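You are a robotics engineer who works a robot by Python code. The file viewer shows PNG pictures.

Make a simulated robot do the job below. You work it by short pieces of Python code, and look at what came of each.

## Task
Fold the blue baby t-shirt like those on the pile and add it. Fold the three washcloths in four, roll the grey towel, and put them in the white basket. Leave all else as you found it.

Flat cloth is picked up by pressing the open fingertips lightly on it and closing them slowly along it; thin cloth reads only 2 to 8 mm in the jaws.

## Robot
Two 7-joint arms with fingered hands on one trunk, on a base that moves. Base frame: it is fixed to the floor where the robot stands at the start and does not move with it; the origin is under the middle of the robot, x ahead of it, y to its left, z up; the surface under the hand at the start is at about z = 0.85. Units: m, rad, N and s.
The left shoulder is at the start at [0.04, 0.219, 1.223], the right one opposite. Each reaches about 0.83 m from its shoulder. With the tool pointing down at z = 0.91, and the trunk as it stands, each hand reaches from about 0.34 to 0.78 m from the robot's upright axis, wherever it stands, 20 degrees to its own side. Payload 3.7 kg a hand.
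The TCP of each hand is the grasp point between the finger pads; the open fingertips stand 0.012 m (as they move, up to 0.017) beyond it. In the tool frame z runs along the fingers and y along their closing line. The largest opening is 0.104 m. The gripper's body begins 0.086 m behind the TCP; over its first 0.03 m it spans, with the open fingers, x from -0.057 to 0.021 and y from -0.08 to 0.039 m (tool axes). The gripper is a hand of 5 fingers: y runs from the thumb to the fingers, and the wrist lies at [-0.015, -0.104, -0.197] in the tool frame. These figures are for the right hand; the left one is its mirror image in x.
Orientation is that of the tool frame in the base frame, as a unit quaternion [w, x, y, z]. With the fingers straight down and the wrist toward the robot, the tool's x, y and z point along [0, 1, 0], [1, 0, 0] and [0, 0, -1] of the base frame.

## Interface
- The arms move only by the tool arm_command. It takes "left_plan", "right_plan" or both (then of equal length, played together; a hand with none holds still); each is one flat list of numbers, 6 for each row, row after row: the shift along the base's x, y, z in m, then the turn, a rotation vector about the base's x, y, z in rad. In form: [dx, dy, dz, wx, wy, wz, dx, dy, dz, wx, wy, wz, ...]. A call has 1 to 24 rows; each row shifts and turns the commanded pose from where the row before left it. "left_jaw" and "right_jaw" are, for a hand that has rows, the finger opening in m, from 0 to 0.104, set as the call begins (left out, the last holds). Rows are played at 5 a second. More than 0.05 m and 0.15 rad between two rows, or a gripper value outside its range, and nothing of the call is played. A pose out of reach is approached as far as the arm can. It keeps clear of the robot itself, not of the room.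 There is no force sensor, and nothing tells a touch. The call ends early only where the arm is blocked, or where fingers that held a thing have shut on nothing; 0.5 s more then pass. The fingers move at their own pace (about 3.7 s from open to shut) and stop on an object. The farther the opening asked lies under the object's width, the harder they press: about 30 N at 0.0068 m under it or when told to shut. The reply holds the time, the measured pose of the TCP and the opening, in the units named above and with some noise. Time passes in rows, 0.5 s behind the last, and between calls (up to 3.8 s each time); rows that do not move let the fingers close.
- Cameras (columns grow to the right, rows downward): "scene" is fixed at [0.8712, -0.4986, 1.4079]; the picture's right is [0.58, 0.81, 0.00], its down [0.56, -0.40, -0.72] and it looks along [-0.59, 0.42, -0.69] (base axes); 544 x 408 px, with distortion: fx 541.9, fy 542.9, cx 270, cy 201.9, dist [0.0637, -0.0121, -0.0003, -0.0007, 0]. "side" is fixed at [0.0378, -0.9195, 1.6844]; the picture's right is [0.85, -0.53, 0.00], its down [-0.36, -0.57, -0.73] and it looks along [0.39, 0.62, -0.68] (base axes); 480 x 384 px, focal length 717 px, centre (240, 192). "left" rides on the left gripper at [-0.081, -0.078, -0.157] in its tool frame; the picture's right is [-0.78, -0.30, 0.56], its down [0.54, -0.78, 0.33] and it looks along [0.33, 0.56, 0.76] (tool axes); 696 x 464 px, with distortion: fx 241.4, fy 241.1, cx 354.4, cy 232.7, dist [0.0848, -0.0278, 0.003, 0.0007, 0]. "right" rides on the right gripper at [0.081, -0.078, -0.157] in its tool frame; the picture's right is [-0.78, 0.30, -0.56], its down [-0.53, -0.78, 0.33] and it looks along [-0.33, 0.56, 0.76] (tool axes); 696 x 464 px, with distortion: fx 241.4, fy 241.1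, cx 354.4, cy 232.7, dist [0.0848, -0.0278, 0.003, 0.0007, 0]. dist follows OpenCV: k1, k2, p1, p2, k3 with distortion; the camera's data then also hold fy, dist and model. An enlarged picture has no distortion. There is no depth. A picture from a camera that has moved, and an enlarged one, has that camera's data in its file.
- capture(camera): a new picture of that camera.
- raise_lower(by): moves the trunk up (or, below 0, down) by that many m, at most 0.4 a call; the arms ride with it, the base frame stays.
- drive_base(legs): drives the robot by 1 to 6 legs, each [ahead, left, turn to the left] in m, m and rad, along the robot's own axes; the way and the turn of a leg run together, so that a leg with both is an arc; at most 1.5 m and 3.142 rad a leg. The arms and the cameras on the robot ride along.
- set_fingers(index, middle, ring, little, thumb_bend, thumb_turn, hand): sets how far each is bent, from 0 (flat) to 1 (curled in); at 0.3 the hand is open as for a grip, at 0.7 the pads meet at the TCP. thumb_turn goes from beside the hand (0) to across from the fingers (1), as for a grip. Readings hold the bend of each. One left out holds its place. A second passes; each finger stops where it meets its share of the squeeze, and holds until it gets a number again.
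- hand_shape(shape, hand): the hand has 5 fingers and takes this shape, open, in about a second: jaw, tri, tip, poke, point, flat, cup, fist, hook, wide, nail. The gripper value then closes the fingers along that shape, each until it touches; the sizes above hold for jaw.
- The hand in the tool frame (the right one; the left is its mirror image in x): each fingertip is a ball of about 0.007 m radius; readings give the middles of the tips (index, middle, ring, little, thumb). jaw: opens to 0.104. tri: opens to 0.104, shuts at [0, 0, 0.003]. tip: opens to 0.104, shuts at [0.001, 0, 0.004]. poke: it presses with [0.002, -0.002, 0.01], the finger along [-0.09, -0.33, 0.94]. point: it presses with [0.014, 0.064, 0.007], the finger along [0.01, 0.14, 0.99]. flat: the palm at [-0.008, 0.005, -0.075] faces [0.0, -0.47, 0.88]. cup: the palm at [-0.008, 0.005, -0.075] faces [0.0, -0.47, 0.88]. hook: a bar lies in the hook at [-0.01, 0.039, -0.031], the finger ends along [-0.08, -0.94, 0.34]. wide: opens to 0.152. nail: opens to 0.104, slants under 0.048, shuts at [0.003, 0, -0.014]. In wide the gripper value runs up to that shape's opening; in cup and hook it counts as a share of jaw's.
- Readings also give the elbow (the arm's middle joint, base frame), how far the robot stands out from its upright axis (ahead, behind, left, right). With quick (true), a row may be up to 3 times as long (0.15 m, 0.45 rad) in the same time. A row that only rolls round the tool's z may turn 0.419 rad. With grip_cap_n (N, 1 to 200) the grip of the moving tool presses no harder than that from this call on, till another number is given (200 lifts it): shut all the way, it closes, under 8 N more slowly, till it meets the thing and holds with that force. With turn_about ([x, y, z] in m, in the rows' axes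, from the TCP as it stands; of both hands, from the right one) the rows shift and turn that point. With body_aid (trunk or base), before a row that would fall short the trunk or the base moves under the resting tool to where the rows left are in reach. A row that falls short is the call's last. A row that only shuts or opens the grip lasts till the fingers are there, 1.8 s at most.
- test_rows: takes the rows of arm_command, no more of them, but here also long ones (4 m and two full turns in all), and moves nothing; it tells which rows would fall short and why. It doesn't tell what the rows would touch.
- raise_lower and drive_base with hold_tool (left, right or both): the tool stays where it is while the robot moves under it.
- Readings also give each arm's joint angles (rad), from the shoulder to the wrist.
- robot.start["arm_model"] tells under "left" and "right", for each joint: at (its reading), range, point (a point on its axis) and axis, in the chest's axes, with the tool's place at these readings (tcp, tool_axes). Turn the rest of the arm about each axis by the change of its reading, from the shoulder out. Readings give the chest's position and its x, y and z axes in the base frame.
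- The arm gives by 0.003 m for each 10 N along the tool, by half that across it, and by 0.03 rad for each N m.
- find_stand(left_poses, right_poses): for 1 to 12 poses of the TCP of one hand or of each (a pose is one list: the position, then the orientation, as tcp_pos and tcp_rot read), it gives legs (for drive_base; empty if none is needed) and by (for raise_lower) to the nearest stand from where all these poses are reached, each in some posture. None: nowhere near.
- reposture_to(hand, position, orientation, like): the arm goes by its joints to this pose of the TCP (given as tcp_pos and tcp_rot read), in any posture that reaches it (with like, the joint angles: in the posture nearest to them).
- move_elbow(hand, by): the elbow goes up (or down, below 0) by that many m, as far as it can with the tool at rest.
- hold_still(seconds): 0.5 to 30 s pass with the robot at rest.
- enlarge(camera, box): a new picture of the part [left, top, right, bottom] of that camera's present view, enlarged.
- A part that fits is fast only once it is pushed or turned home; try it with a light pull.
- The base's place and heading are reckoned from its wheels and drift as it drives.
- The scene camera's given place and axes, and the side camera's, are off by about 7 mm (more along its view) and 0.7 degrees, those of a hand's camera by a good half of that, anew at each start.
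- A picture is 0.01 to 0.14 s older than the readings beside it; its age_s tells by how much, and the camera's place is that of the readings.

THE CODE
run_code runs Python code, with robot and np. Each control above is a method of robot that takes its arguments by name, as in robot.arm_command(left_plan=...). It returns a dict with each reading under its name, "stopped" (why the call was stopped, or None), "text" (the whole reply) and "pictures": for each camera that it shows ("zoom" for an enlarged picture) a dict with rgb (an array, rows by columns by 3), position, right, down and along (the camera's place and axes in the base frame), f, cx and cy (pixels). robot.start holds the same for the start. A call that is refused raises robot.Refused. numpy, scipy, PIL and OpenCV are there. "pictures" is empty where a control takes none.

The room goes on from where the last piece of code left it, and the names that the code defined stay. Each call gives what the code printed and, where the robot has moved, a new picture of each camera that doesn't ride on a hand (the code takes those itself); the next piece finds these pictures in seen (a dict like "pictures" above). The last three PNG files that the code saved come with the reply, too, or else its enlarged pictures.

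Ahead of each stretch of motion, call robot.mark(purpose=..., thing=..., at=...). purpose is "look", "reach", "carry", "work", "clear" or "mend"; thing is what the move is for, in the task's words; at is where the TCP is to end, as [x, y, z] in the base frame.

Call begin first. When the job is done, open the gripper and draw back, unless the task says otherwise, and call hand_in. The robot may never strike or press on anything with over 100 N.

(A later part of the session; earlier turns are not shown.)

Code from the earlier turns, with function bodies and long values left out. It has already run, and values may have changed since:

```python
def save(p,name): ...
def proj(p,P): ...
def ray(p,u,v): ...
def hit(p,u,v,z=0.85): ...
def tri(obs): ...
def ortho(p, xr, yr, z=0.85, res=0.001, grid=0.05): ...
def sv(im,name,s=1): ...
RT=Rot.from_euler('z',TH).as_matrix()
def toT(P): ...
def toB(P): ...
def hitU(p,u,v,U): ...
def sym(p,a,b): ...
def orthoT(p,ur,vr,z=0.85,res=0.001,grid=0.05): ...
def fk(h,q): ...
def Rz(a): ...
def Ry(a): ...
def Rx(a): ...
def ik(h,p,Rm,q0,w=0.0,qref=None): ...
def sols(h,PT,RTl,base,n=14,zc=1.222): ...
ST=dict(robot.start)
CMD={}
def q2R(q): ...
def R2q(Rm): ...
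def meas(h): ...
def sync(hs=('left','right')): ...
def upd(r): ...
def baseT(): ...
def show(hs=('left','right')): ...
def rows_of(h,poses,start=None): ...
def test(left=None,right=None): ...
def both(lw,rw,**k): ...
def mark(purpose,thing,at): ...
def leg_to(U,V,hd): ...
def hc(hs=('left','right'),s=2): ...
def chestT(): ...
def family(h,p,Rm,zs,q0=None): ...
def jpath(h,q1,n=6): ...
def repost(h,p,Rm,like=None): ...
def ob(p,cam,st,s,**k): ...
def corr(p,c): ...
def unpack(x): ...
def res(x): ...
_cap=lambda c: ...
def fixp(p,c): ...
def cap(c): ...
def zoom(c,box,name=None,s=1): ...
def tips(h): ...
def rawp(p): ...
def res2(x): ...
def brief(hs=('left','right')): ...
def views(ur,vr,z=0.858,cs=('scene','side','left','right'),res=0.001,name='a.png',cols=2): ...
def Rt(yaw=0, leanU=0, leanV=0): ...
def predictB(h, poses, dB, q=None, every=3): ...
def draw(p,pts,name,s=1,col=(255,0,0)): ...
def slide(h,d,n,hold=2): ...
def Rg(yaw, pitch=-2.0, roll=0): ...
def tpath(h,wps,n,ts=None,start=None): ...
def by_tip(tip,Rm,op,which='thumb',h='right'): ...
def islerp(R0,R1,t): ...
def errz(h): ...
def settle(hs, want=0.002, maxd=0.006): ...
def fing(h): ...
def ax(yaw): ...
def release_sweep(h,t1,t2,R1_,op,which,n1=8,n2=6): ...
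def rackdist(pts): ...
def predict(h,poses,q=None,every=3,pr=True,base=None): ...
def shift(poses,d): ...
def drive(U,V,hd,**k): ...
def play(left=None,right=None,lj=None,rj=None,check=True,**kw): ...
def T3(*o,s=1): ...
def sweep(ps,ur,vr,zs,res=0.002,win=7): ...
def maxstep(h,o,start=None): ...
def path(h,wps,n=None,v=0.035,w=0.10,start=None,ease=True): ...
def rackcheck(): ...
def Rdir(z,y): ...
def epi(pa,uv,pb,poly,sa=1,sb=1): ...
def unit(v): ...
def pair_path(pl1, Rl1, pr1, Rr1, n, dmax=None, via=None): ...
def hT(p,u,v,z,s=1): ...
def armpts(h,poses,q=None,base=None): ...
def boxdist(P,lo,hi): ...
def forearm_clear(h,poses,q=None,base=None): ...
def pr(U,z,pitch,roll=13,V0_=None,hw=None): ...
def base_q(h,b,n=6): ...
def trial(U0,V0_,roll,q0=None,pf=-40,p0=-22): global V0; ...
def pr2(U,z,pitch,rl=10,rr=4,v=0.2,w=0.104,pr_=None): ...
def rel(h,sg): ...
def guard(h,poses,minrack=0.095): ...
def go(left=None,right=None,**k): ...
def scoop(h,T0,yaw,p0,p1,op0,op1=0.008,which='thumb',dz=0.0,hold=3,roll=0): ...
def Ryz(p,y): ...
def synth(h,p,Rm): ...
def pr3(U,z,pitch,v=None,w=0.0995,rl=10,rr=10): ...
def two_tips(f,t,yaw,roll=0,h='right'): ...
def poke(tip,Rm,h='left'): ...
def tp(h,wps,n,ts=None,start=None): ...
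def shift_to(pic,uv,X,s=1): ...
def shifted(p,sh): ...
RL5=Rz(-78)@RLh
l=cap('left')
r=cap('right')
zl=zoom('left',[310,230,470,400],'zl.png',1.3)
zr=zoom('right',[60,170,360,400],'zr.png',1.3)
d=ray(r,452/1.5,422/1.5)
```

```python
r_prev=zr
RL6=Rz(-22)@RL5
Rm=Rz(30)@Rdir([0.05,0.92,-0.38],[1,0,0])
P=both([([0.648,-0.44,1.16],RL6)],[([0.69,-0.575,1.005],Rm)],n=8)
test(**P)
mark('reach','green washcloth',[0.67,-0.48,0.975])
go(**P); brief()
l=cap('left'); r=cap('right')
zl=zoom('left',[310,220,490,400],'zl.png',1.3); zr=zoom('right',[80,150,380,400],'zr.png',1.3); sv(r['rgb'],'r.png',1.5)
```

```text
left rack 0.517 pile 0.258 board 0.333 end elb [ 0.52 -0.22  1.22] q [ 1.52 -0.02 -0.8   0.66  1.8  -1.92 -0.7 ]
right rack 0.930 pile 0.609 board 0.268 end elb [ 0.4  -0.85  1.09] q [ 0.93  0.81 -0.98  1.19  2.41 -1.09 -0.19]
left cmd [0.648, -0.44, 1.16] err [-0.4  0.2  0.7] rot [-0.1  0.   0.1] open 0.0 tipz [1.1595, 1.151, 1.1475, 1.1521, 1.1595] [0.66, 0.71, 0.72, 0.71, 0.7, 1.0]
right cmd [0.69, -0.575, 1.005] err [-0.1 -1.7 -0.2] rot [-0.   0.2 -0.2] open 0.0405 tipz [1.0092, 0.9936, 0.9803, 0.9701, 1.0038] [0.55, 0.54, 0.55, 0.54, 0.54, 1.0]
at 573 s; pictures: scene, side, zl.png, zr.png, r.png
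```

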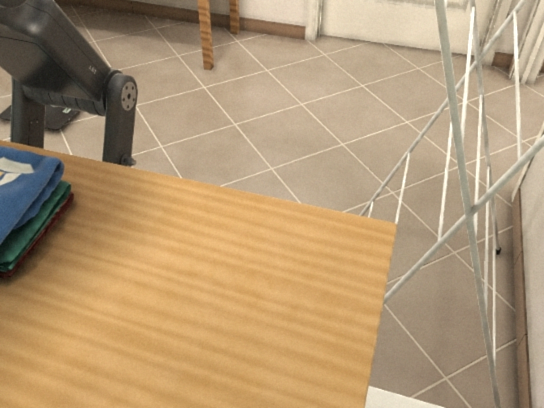

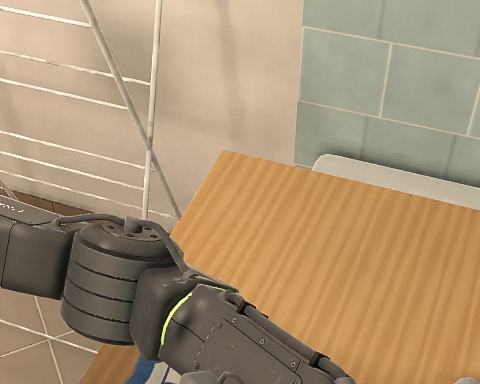

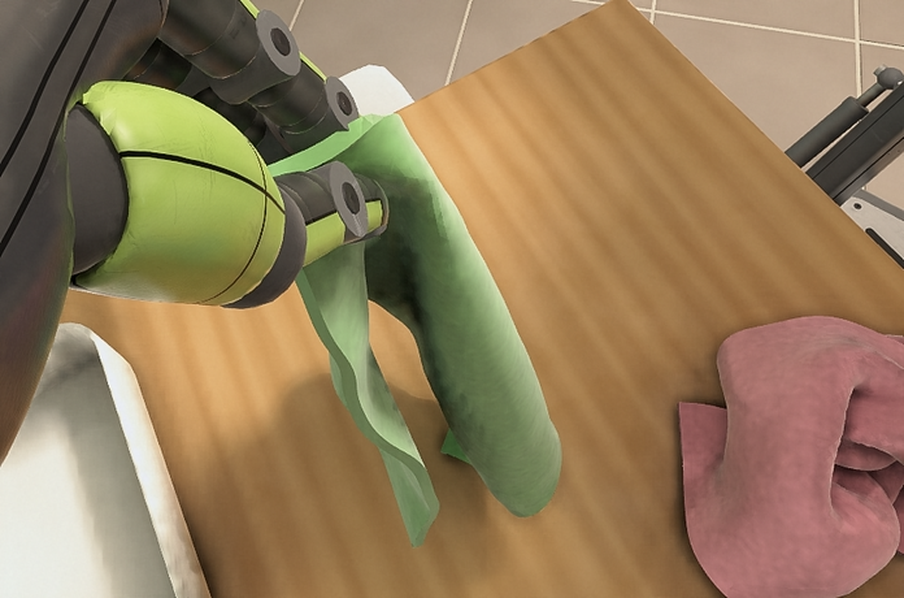

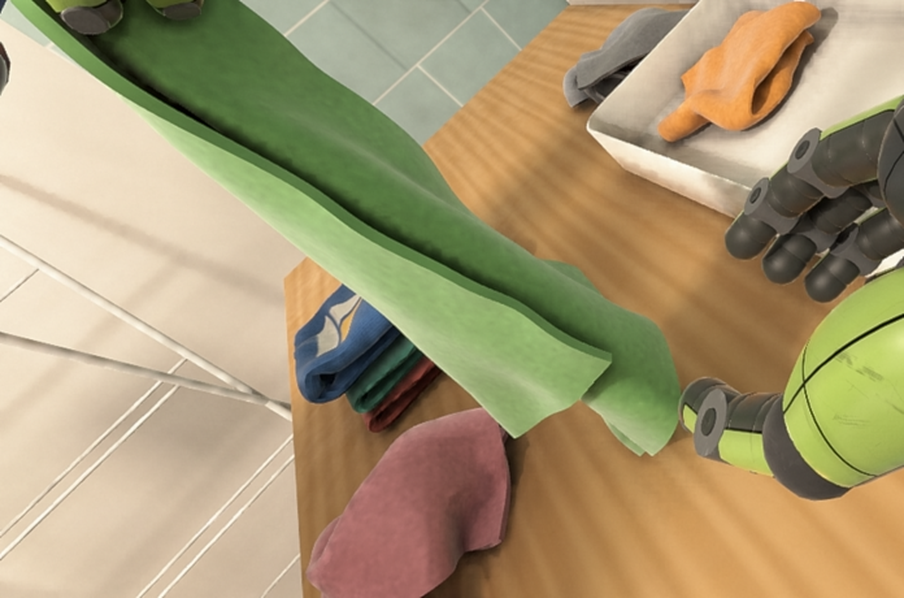

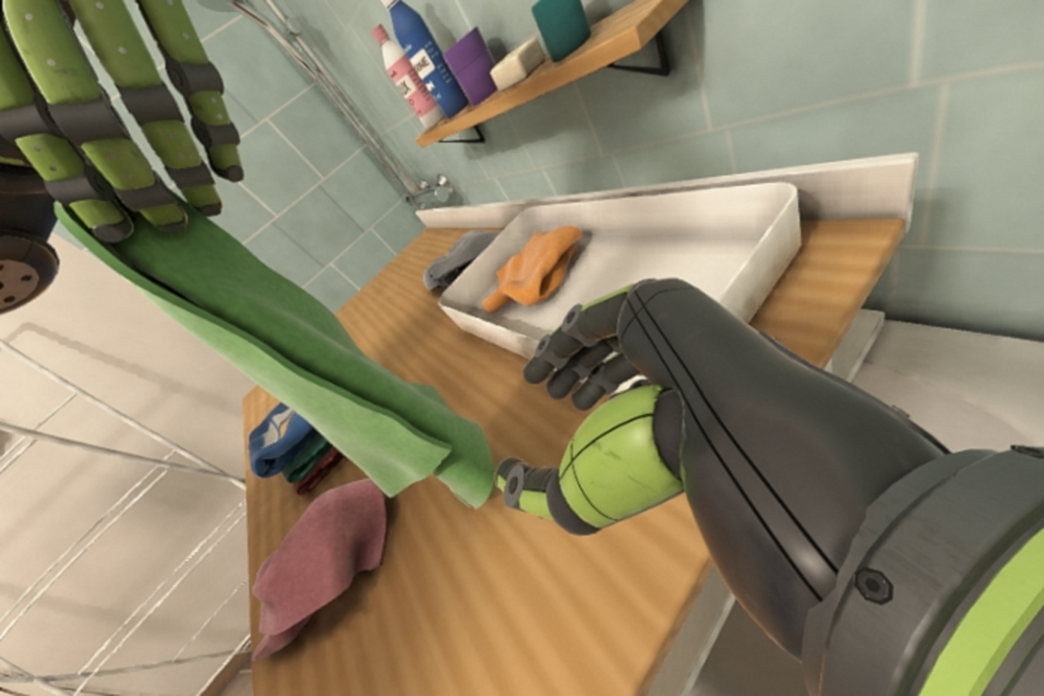

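```python
def moved(p,a,b,deg):
    q=dict(p);D=RT@Rz(deg)@RT.T
    q['position']=toB(b)+D@(np.array(p['position'])-toB(a))
    for k in('right','down','along'): q[k]=D@np.array(p[k])
    return q
rp=moved(r_prev,[0.665,-0.44,1.155],[0.648,-0.44,1.16],-22)
B=T3((rp,673,295),(zr,611,355),s=1.3)
Bu=T3((rp,565,510),(zr,515,437),s=1.3)
top=[(673,295),(610,272),(540,245),(450,212),(380,188),(300,166),(220,138),(160,100)]
side=[(673,295),(668,330),(655,370),(635,410),(615,450),(598,485),(565,510)]
E1=[epi(zr,uv,rp,top,1.3,1.3) for uv in [(570,340),(530,312),(480,290),(420,255)]]
E2=[epi(zr,uv,rp,side,1.3,1.3) for uv in [(598,378),(582,399),(548,416)]]
print(np.linalg.norm(B-CMD['left'][0]))
sec=[(680,308),(735,340),(735,380),(700,470),(695,488),(640,505),(598,488)]
S=[epi(zr,uv,rp,sec,1.3,1.3) for uv in [(660,330),(678,380),(676,425),(652,455)]]
```

```text
[ 0.646 -0.495  0.975] [0.0013, 0.0013]
[ 0.572 -0.415  0.935] [0.0086, 0.0086]
[ 0.64  -0.494  0.995] 0.0
[ 0.639 -0.488  1.014] 0.0
[ 0.634 -0.485  1.036] 0.0002
[ 0.631 -0.479  1.061] 0.0
[ 0.629 -0.462  0.946] 0.0013
[ 0.62  -0.474  0.956] 0.0028
[ 0.608 -0.487  0.972] 0.0009
0.1930998326232255
[ 0.665 -0.278  0.782] 0.0001
[ 0.645 -0.348  0.79 ] 0.0001
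[ 0.637 -0.484  0.903] 0.0016
[ 0.622 -0.5    0.922] 0.0033
at 573 s; pictures: none, as the robot has not moved
```

```python
zd=unit(np.array([-0.60,0.74,-0.31]));RB=Rdir(zd,[0.77,0.63,0])
td=unit(np.array([-0.17,0.17,0.97]))
G=B+0.021*td+0.021*unit(np.array([-0.66,0.66,-0.28]))-0.003*RB[:,1]
print(G)
r_prev2=zr
go(right=path('right',[(G-0.052*zd,RB)],n=5),rj=0.032); brief(['right'])
zr=zoom('right',[230,200,410,380],'zr.png',1.3); zl=zoom('left',[310,220,490,400],'zl.png',1.3)
draw(zr,[B,G,G-0.052*zd],'zr.png',1.3)
```

```text
[ 0.626 -0.479  0.989]
right rack 0.929 pile 0.552 board 0.226 end elb [ 0.42 -0.82  1.08] q [ 0.96  0.69 -1.03  1.17  2.44 -1.2  -0.19]
right cmd [0.6571, -0.5179, 1.0055] err [ 0.  -1.1  0.5] rot [0.1 0.2 0.1] open 0.0315 tipz [1.0112, 0.9941, 0.9804, 0.9684, 1.0049] [0.57, 0.58, 0.58, 0.57, 0.57, 1.0]
at 575 s; pictures: scene, side, zl.png, zr.png
```

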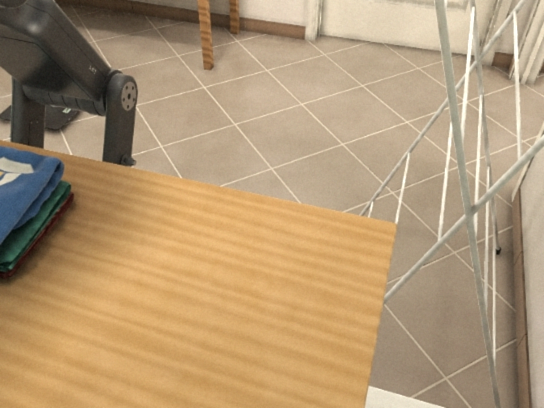

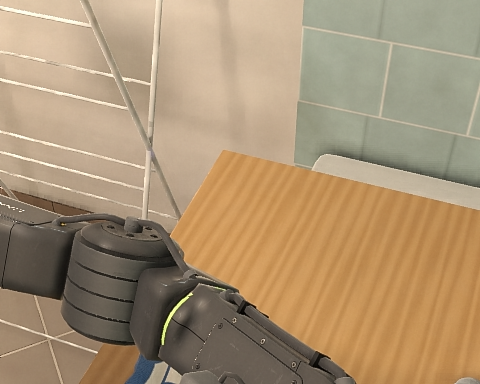

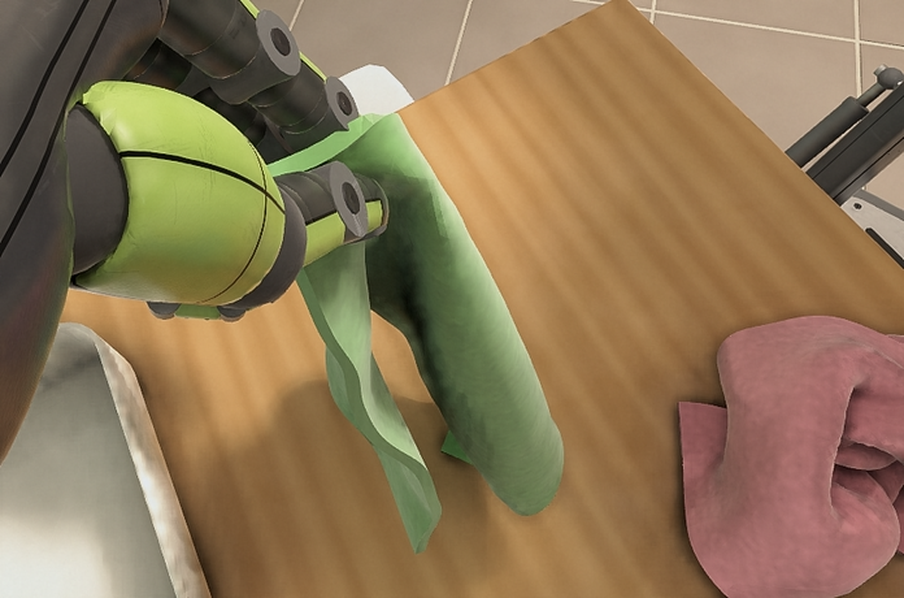

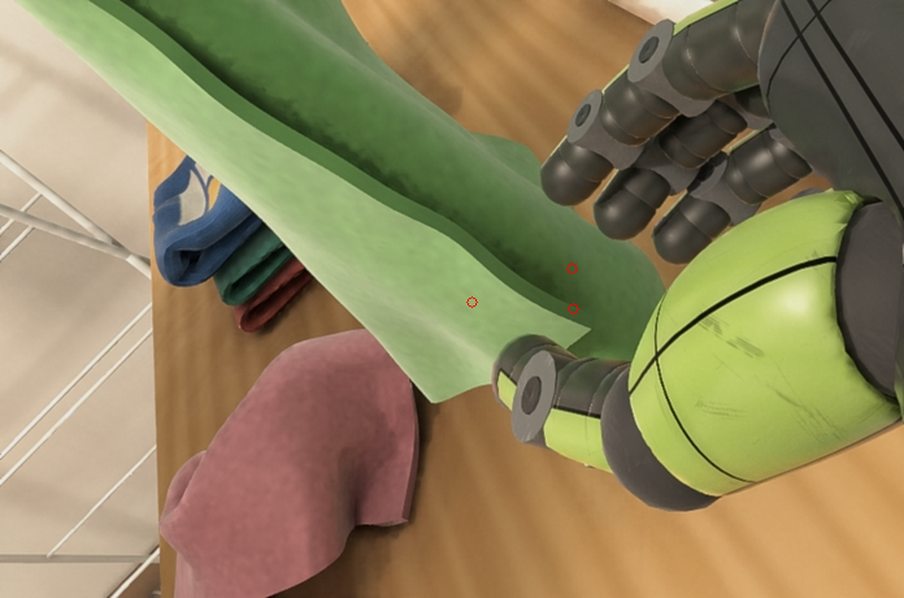

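```python
B2=T3((r_prev2,611,355),(zr,591,328),s=1.3)
B3=T3((rp,673,295),(zr,591,328),s=1.3)
Bu=T3((r_prev2,515,437),(zr,432,402),s=1.3)
top2=[(611,355),(570,340),(530,312),(480,290),(420,255),(330,205)]
E1=[epi(zr,uv,rp,top,1.3,1.3) for uv in [(540,304),(490,268),(450,235),(380,195)]]
p,Rm=meas('right')
for X in [B,B2,B3]+E1: print((Rm.T@(X-p)).round(4))
```

```text
[ 0.65  -0.529  0.999] [0.0009, 0.0009]
[ 0.646 -0.498  0.973] [0.0042, 0.0042]
[ 0.584 -0.456  0.953] [0.0012, 0.0012]
[ 0.641 -0.497  0.986] 0.0002
[ 0.639 -0.492  1.003] 0.0
[ 0.638 -0.487  1.016] 0.0002
[ 0.634 -0.484  1.038] 0.0
[-0.022  0.006  0.034]
[-0.008 -0.012 -0.002]
[-0.024  0.005  0.033]
[-0.01   0.002  0.032]
[0.007 0.003 0.032]
[0.021 0.005 0.032]
[0.043 0.004 0.03 ]
at 575 s; pictures: none, as the robot has not moved
```

```python
zl=zoom('left',[310,220,490,400]); zr2=zoom('right',[230,200,410,380],'zr.png',1.3)
print([(proj(zl,toB(X))*1.3).round() for X in (B,B2,G)])
draw(zl,[B,B2]+list(tips('right')),'zl.png',1.3)
```

```text
[array([338., 276.]), array([290., 197.]), array([391., 272.])]
at 575 s; pictures: zr.png, zl.png
```

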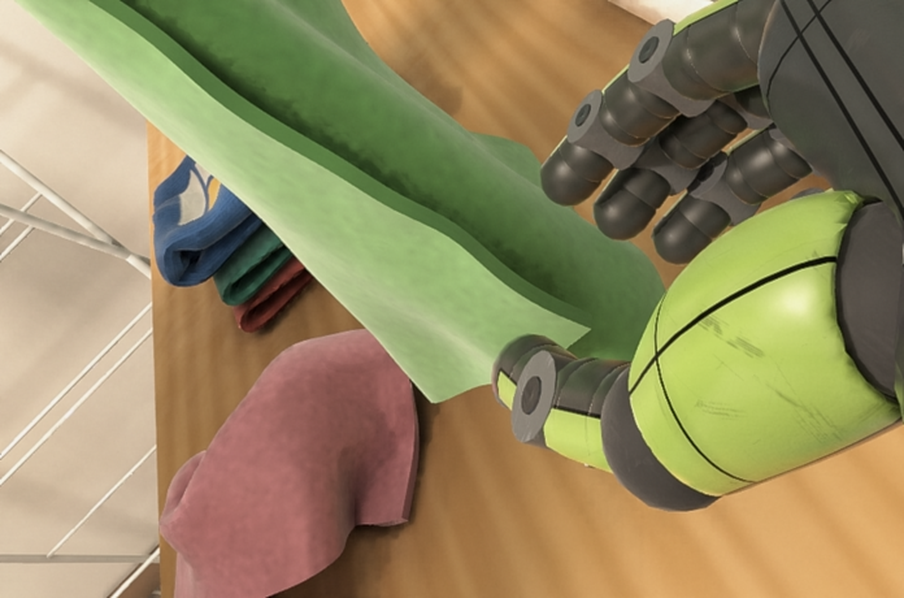

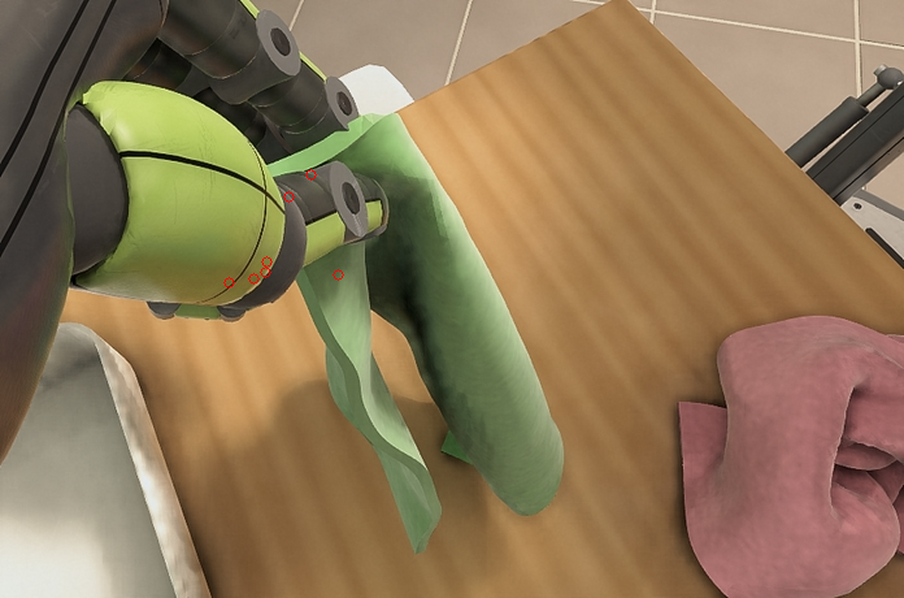

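```python
r_prev3=zr2
go(right=slide('right',0.028*zd,3,0)); brief(['right'])
zr=zoom('right',[270,210,420,360],'zr.png',1.3)
```

```text
right rack 0.929 pile 0.528 board 0.209 end elb [ 0.41 -0.82  1.07] q [ 0.9   0.7  -1.02  1.27  2.41 -1.13 -0.16]
right cmd [0.6403, -0.4972, 0.9968] err [-0.  -1.   0.4] rot [ 0.   0.3 -0. ] open 0.0315 tipz [1.0023, 0.9852, 0.9715, 0.9595, 0.9962] [0.57, 0.58, 0.58, 0.57, 0.57, 1.0]
at 576 s; pictures: scene, side, zr.png
```

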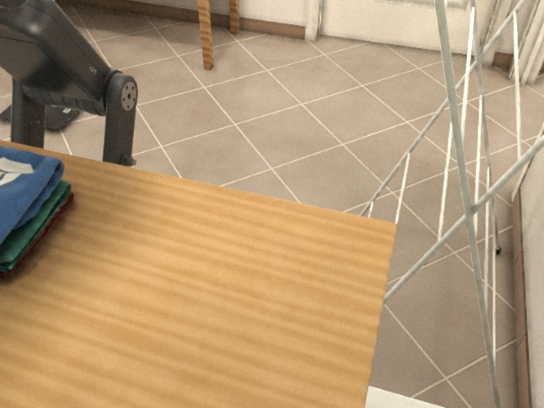

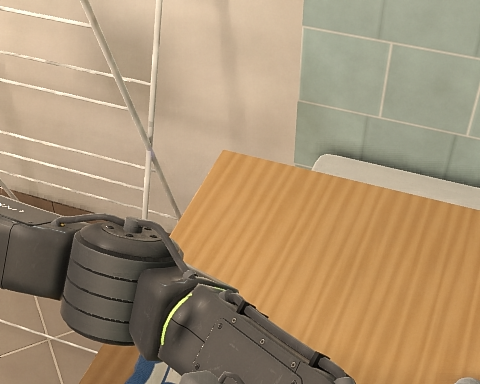

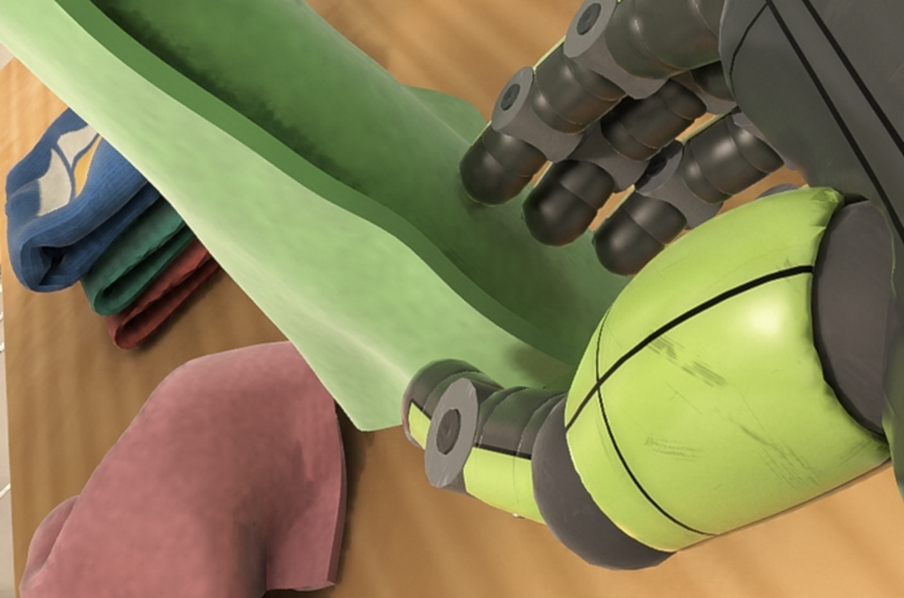

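```python
p,Rm=meas('right')
K=T3((r_prev3,447,234),(zr,385,232),s=1.3);Bu=T3((r_prev3,432,402),(zr,358,429),s=1.3)
e3=[(591,328),(540,304),(490,268),(450,235),(380,195),(300,155)]
E=[epi(zr,uv,r_prev3,e3,1.3,1.3) for uv in [(560,362),(510,332),(450,290),(400,240),(330,200)]]
for X in [K,Bu]+E: print((Rm.T@(X-p)).round(4))
draw(zr,[B3]+E1+[p],'zr.png',1.3)
```

```text
[ 0.613 -0.373  0.94 ] [0.0021, 0.0021]
[ 0.54  -0.351  0.863] [0.001, 0.001]
[ 0.626 -0.41   0.877] 0.0039
[ 0.56  -0.059  0.562] 0.0
[ 0.58  -0.203  0.758] 0.0
[ 0.603 -0.32   0.892] 0.0
[ 0.585 -0.251  0.888] 0.0002
[-0.02   0.058  0.127]
[-0.074  0.015  0.21 ]
[-0.091  0.045  0.11 ]
[-0.294  0.215  0.505]
[-0.146  0.14   0.327]
[-0.05   0.084  0.186]
[-0.034  0.113  0.25 ]
at 576 s; pictures: zr.png
```

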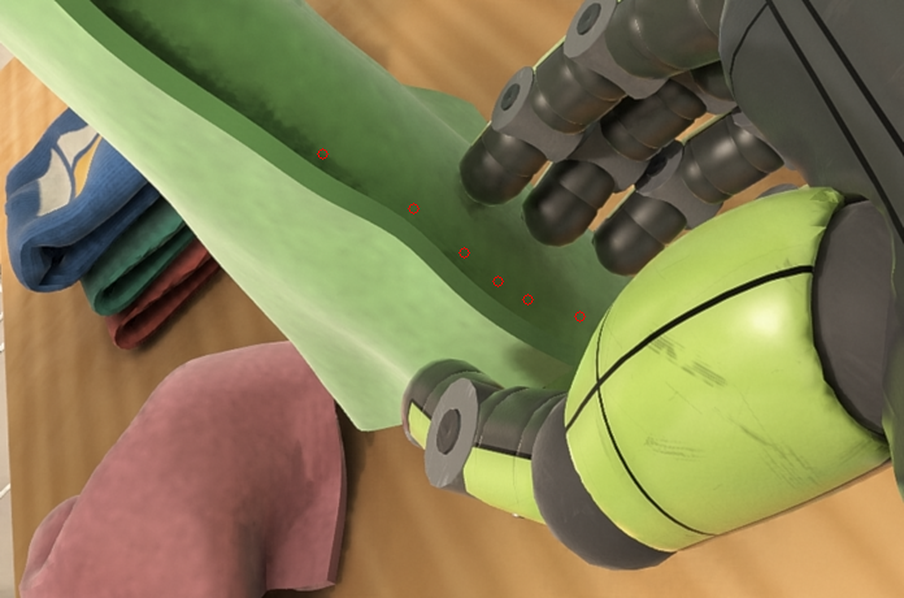

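```python
def intool(pic,uv,h,y,s=1.3):
    p,Rm=meas(h);o=Rm.T@(toT(pic['position'])-p);d=Rm.T@toT(ray(pic,uv[0]/s,uv[1]/s));return o+d*(y-o[1])/d[1]
zr=zoom('right',[310,250,400,340],'zr.png',1.3)
zr0=zoom('right',[270,210,420,360])
for y in (-0.012,-0.005,0.002):
    print(y,[intool(zr0,uv,'right',y)[[0,2]].round(3).tolist() for uv in [(575,368),(510,332),(450,290),(400,240),(330,200)]])
zl=zoom('left',[310,220,490,400],'zl.png',1.3)
```

```text
-0.012 [[-0.016, -0.011], [-0.001, -0.009], [0.015, -0.012], [0.03, -0.019], [0.043, -0.018]]
-0.005 [[-0.027, 0.005], [-0.01, 0.006], [0.007, 0.004], [0.024, -0.004], [0.039, -0.003]]
0.002 [[-0.037, 0.021], [-0.019, 0.022], [-0.0, 0.019], [0.018, 0.011], [0.035, 0.012]]
at 577 s; pictures: zr.png, zl.png
```

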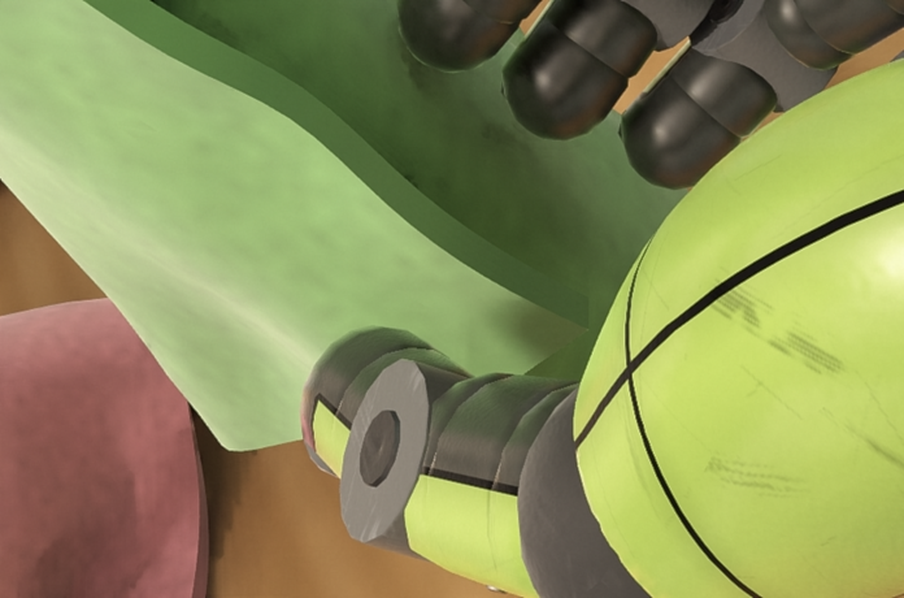

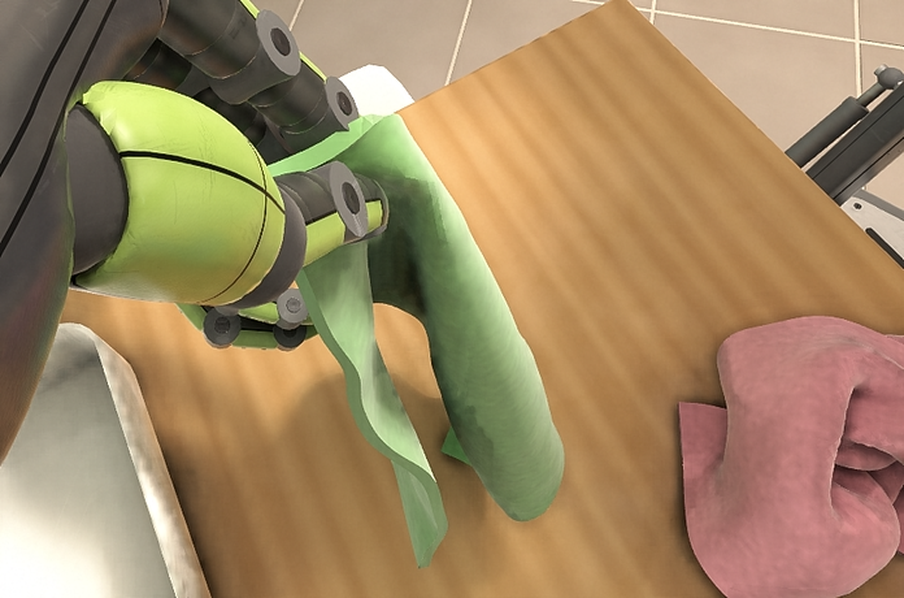

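```python
go(right=slide('right',0.020*zd-0.002*RB[:,1],4,0),rj=0.018); brief(['right'])
zr=zoom('right',[290,230,400,340],'zr.png',1.3);zl=zoom('left',[310,220,490,400],'zl.png',1.3)
```

```text
right rack 0.929 pile 0.512 board 0.198 end elb [ 0.41 -0.83  1.07] q [ 0.89  0.72 -1.06  1.34  2.42 -1.06 -0.16]
right cmd [0.6268, -0.4837, 0.9906] err [-0.3 -2.  -0.4] rot [-0.1  0.3 -0. ] open 0.0123 tipz [0.9948, 0.9786, 0.9646, 0.9533, 0.992] [0.68, 0.68, 0.69, 0.68, 0.66, 1.0]
at 579 s; pictures: scene, side, zr.png, zl.png
```

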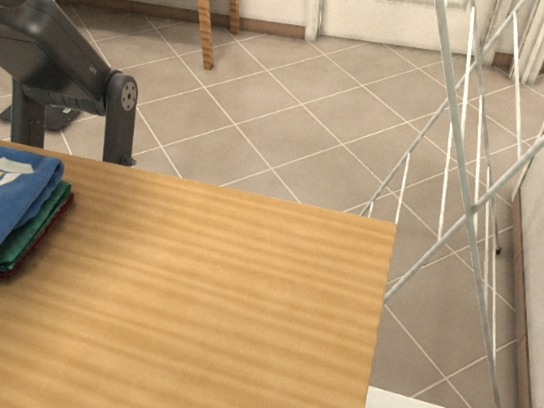

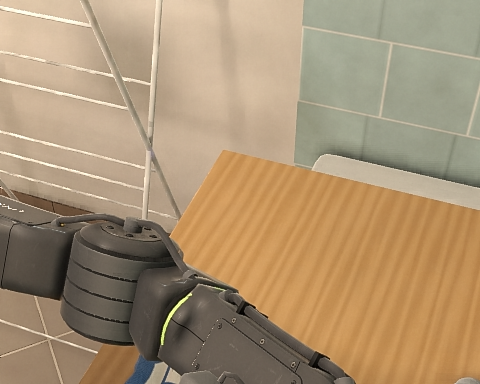

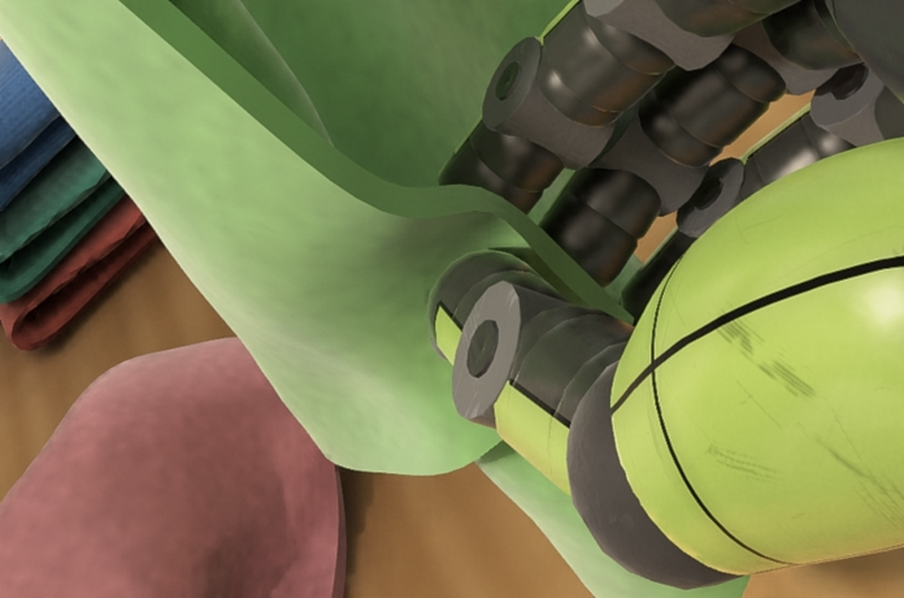

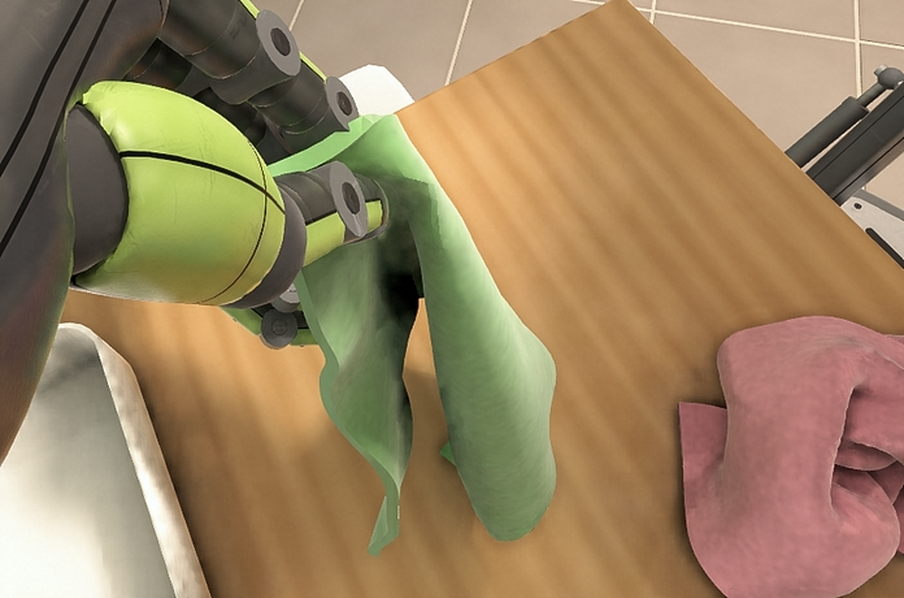

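```python
for y in (-0.004,0.0):
    print(y,[intool(zr,uv,'right',y)[[0,2]].round(3).tolist() for uv in [(400,215),(490,214),(540,255),(590,305),(630,325),(500,445)]])
play(right=slide('right',[0,0,0],1,0),rj=0.0); brief()
zr=zoom('right',[290,230,400,340],'zr.png',1.3)
```

```text
-0.004 [[0.023, -0.005], [0.017, -0.019], [0.007, -0.017], [-0.006, -0.012], [-0.012, -0.013], [-0.038, 0.056]]
0.0 [[0.019, 0.003], [0.013, -0.011], [0.002, -0.009], [-0.011, -0.004], [-0.018, -0.005], [-0.045, 0.068]]
left cmd [0.648, -0.44, 1.16] err [-0.5  0.1  0.8] rot [-0.1  0.   0.1] open 0.0 tipz [1.1596, 1.1511, 1.1476, 1.1522, 1.1596] [0.66, 0.71, 0.72, 0.71, 0.7, 1.0]
right cmd [0.6268, -0.4837, 0.9906] err [-0.  -1.9 -0.1] rot [0.1 0.3 0. ] open 0.003 tipz [0.9927, 0.9789, 0.9647, 0.9532, 0.9895] [0.7, 0.7, 0.71, 0.71, 0.69, 1.0]
at 581 s; pictures: scene, side, zr.png
```

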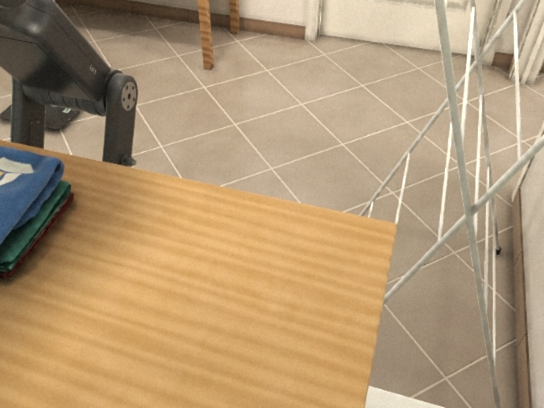

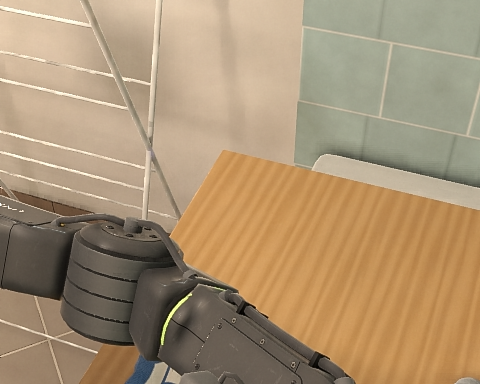

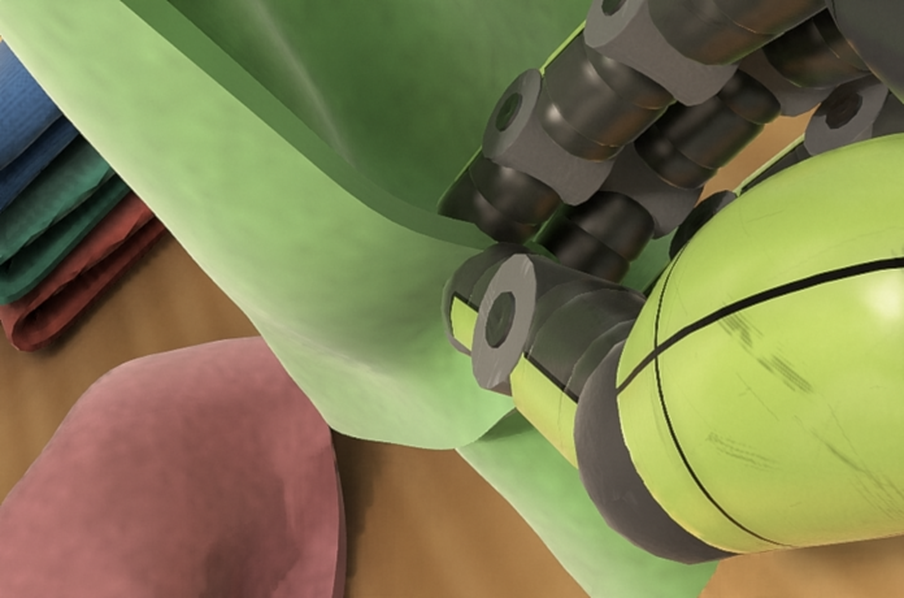

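```python
V0=-0.488;Un=0.572
(pl,Rl),(pr,Rr)=pr3(Un-0.03,1.13,-14,w=0.1005)
P=pair_path(pl,Rl,pr,Rr,17,dmax=0.015)
print(maxstep('left',P['left']),maxstep('right',P['right']))
test(**P)
print([round(float(np.linalg.norm(a[0]-b[0])),3) for a,b in zip(P['left'],P['right'])])
guard('left',P['left']);guard('right',P['right'])
```

```text
1.0092789319473903 0.7652636398774117
[0.176, 0.175, 0.174, 0.173, 0.172, 0.172, 0.172, 0.173, 0.175, 0.178, 0.181, 0.186, 0.19, 0.194, 0.197, 0.199, 0.201]
left rack 0.483 pile 0.249 board 0.324 end elb [ 0.5  -0.08  1.2 ] q [ 1.46  0.42 -1.16  2.44  0.82 -1.98  1.7 ]
right rack 0.929 pile 0.516 board 0.207 end elb [ 0.34 -0.92  1.26] q [ 1.8   1.17 -1.44  2.48  1.12 -1.35  1.41]
at 582 s; pictures: scene, side
```

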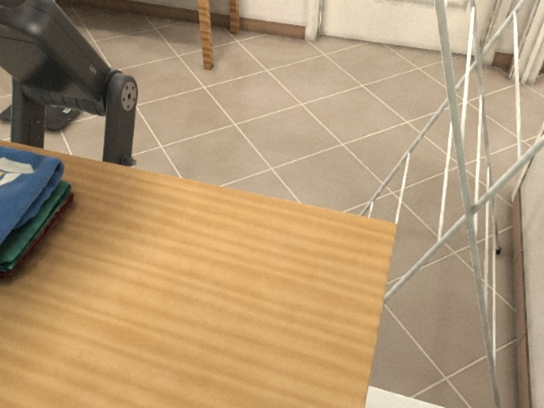

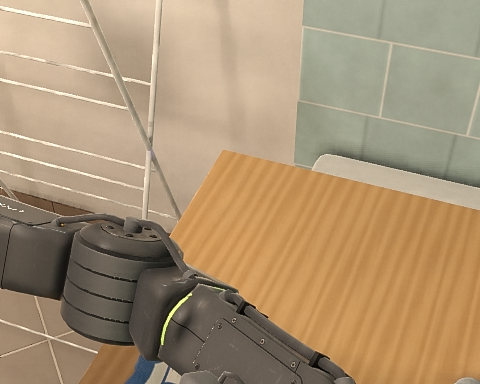

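```python
(pl,Rl),(pr,Rr)=pr3(Un-0.018,1.125,-16,w=0.1005)
P=pair_path(pl,Rl,pr,Rr,18,dmax=0.012)
mark('work','green washcloth',pr)
go(**P); brief()
l=cap('left'); r=cap('right')
sv(l['rgb'],'l.png',1.5); sv(r['rgb'],'r.png',1.5)
```

```text
left rack 0.483 pile 0.247 board 0.321 end elb [ 0.5  -0.08  1.18] q [ 1.4   0.43 -1.16  2.43  0.72 -1.97  1.64]
right rack 0.929 pile 0.516 board 0.206 end elb [ 0.35 -0.92  1.25] q [ 1.73  1.17 -1.41  2.48  1.02 -1.34  1.41]
Traceback (most recent call last):
  File "code229", line 4, in <module>
    go(**P); brief()
    ~~^^^^^
  File "code123", line 10, in go
    return play(left=left,right=right,**k)
  File "code63", line 11, in play
    if not t.startswith('every row'): raise RuntimeError(t)
                                      ^^^^^^^^^^^^^^^^^^^^^
RuntimeError: right hand would fall short: row 16, 17, 18 (row 16: joint 4 at its end (1 is at the shoulder); short by 0.009 m and 0.052 rad; the last pose is in reach with the trunk moved by -0.05 m; with body_aid the robot looks for a place from which the rows are in reach)
at 582 s; pictures: scene, side
```

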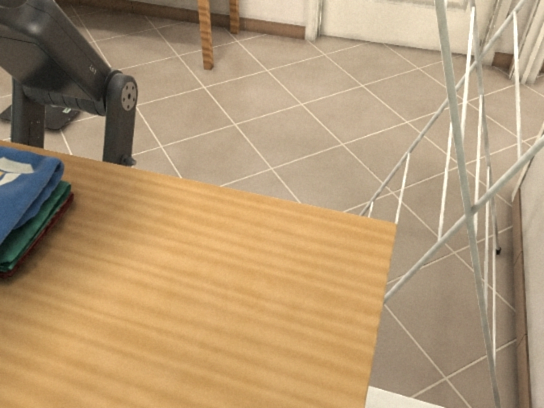

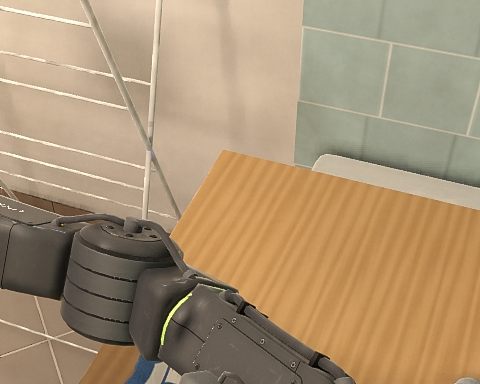

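```python
for U_,pt in [(0.555,-8),(0.565,-10),(0.575,-12)]:
    (pl,Rl),(pr,Rr)=pr3(U_,1.125,pt,w=0.1005)
    P=pair_path(pl,Rl,pr,Rr,18,dmax=0.012)
    t=test(**P);print(U_,t[:150])
    if t.startswith('every row'): break
mark('work','green washcloth',pr)
go(**P); brief()
l=cap('left'); r=cap('right')
sv(l['rgb'],'l.png',1.5); sv(r['rgb'],'r.png',1.5)
```

```text
0.555 every row is in reach
left rack 0.485 pile 0.254 board 0.329 end elb [ 0.49 -0.07  1.2 ] q [ 1.48  0.45 -1.16  2.34  0.92 -1.89  1.66]
right rack 0.929 pile 0.516 board 0.206 end elb [ 0.36 -0.91  1.22] q [ 1.52  1.13 -1.14  2.48  1.12 -1.48  1.37]
left cmd [0.555, -0.3875, 1.125] err [-1.3  0.2  1.3] rot [ 0.4 -0.1 -0.3] open 0.0 tipz [1.123, 1.1197, 1.121, 1.1311, 1.1231] [0.66, 0.7, 0.72, 0.71, 0.7, 1.0]
right cmd [0.559, -0.5885, 1.125] err [-0.1 -1.7  0.4] rot [ 0.3  0.  -0.1] open 0.0 tipz [1.1237, 1.1201, 1.1206, 1.1297, 1.1244] [0.69, 0.7, 0.72, 0.72, 0.71, 1.0]
at 587 s; pictures: scene, side, l.png, r.png
```

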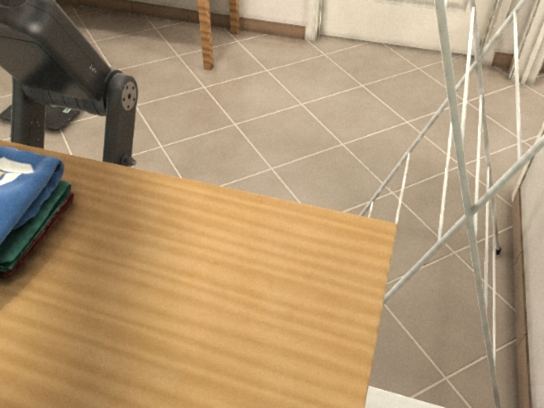

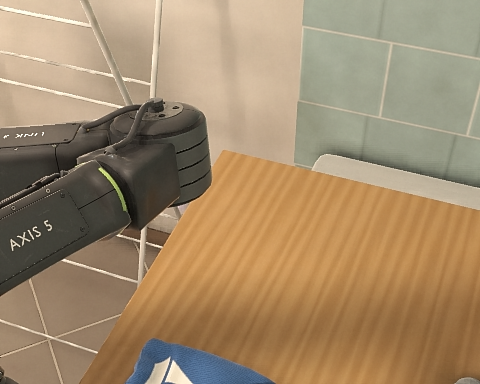

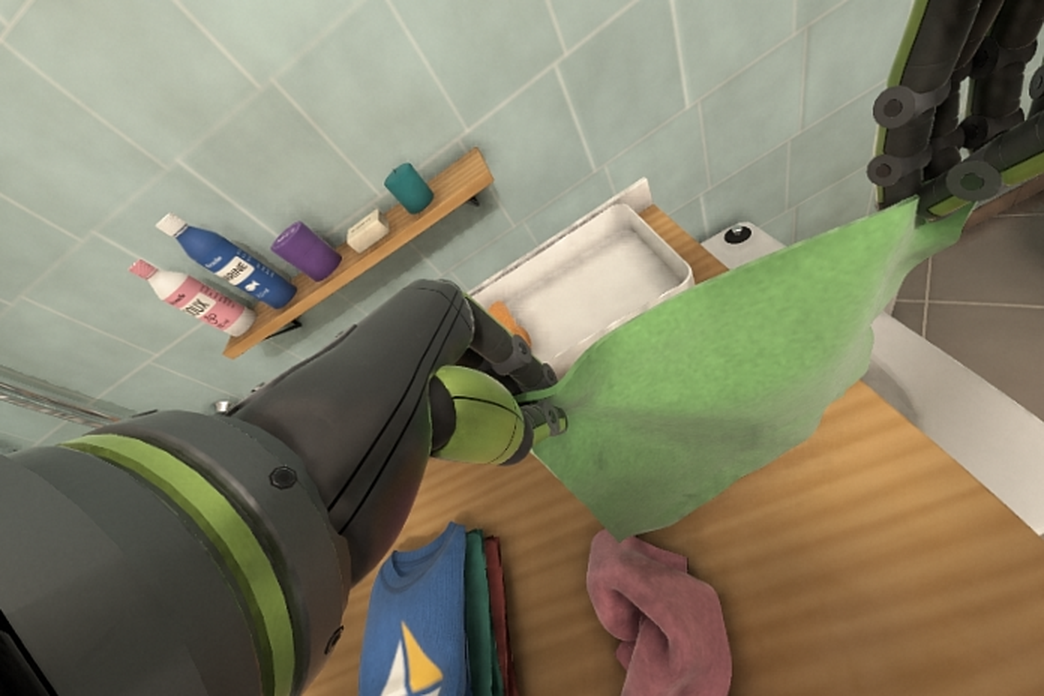

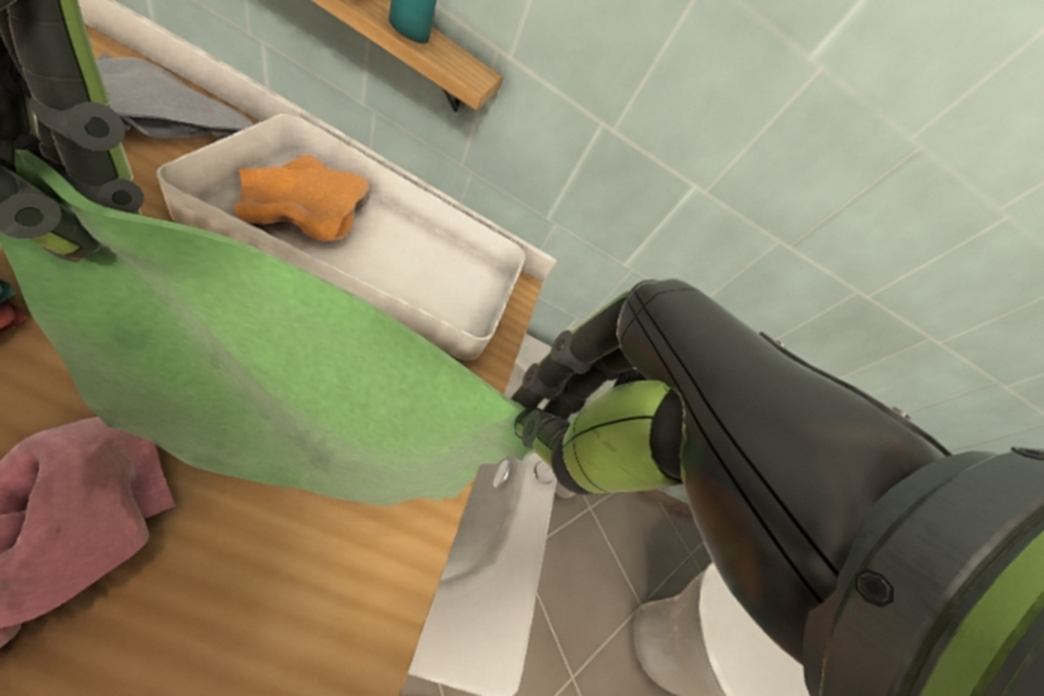

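```python
a=zoom('left',[560,60,696,200]);b=zoom('right',[0,70,136,210])
sv(np.vstack([a['rgb'],b['rgb']]),'a.png',1.0)
zl=zoom('left',[340,170,620,380],'zl.png',1.3); zr=zoom('right',[20,190,360,370],'zr.png',1.3)
```

```text
at 587 s; pictures: a.png, zl.png, zr.png
```

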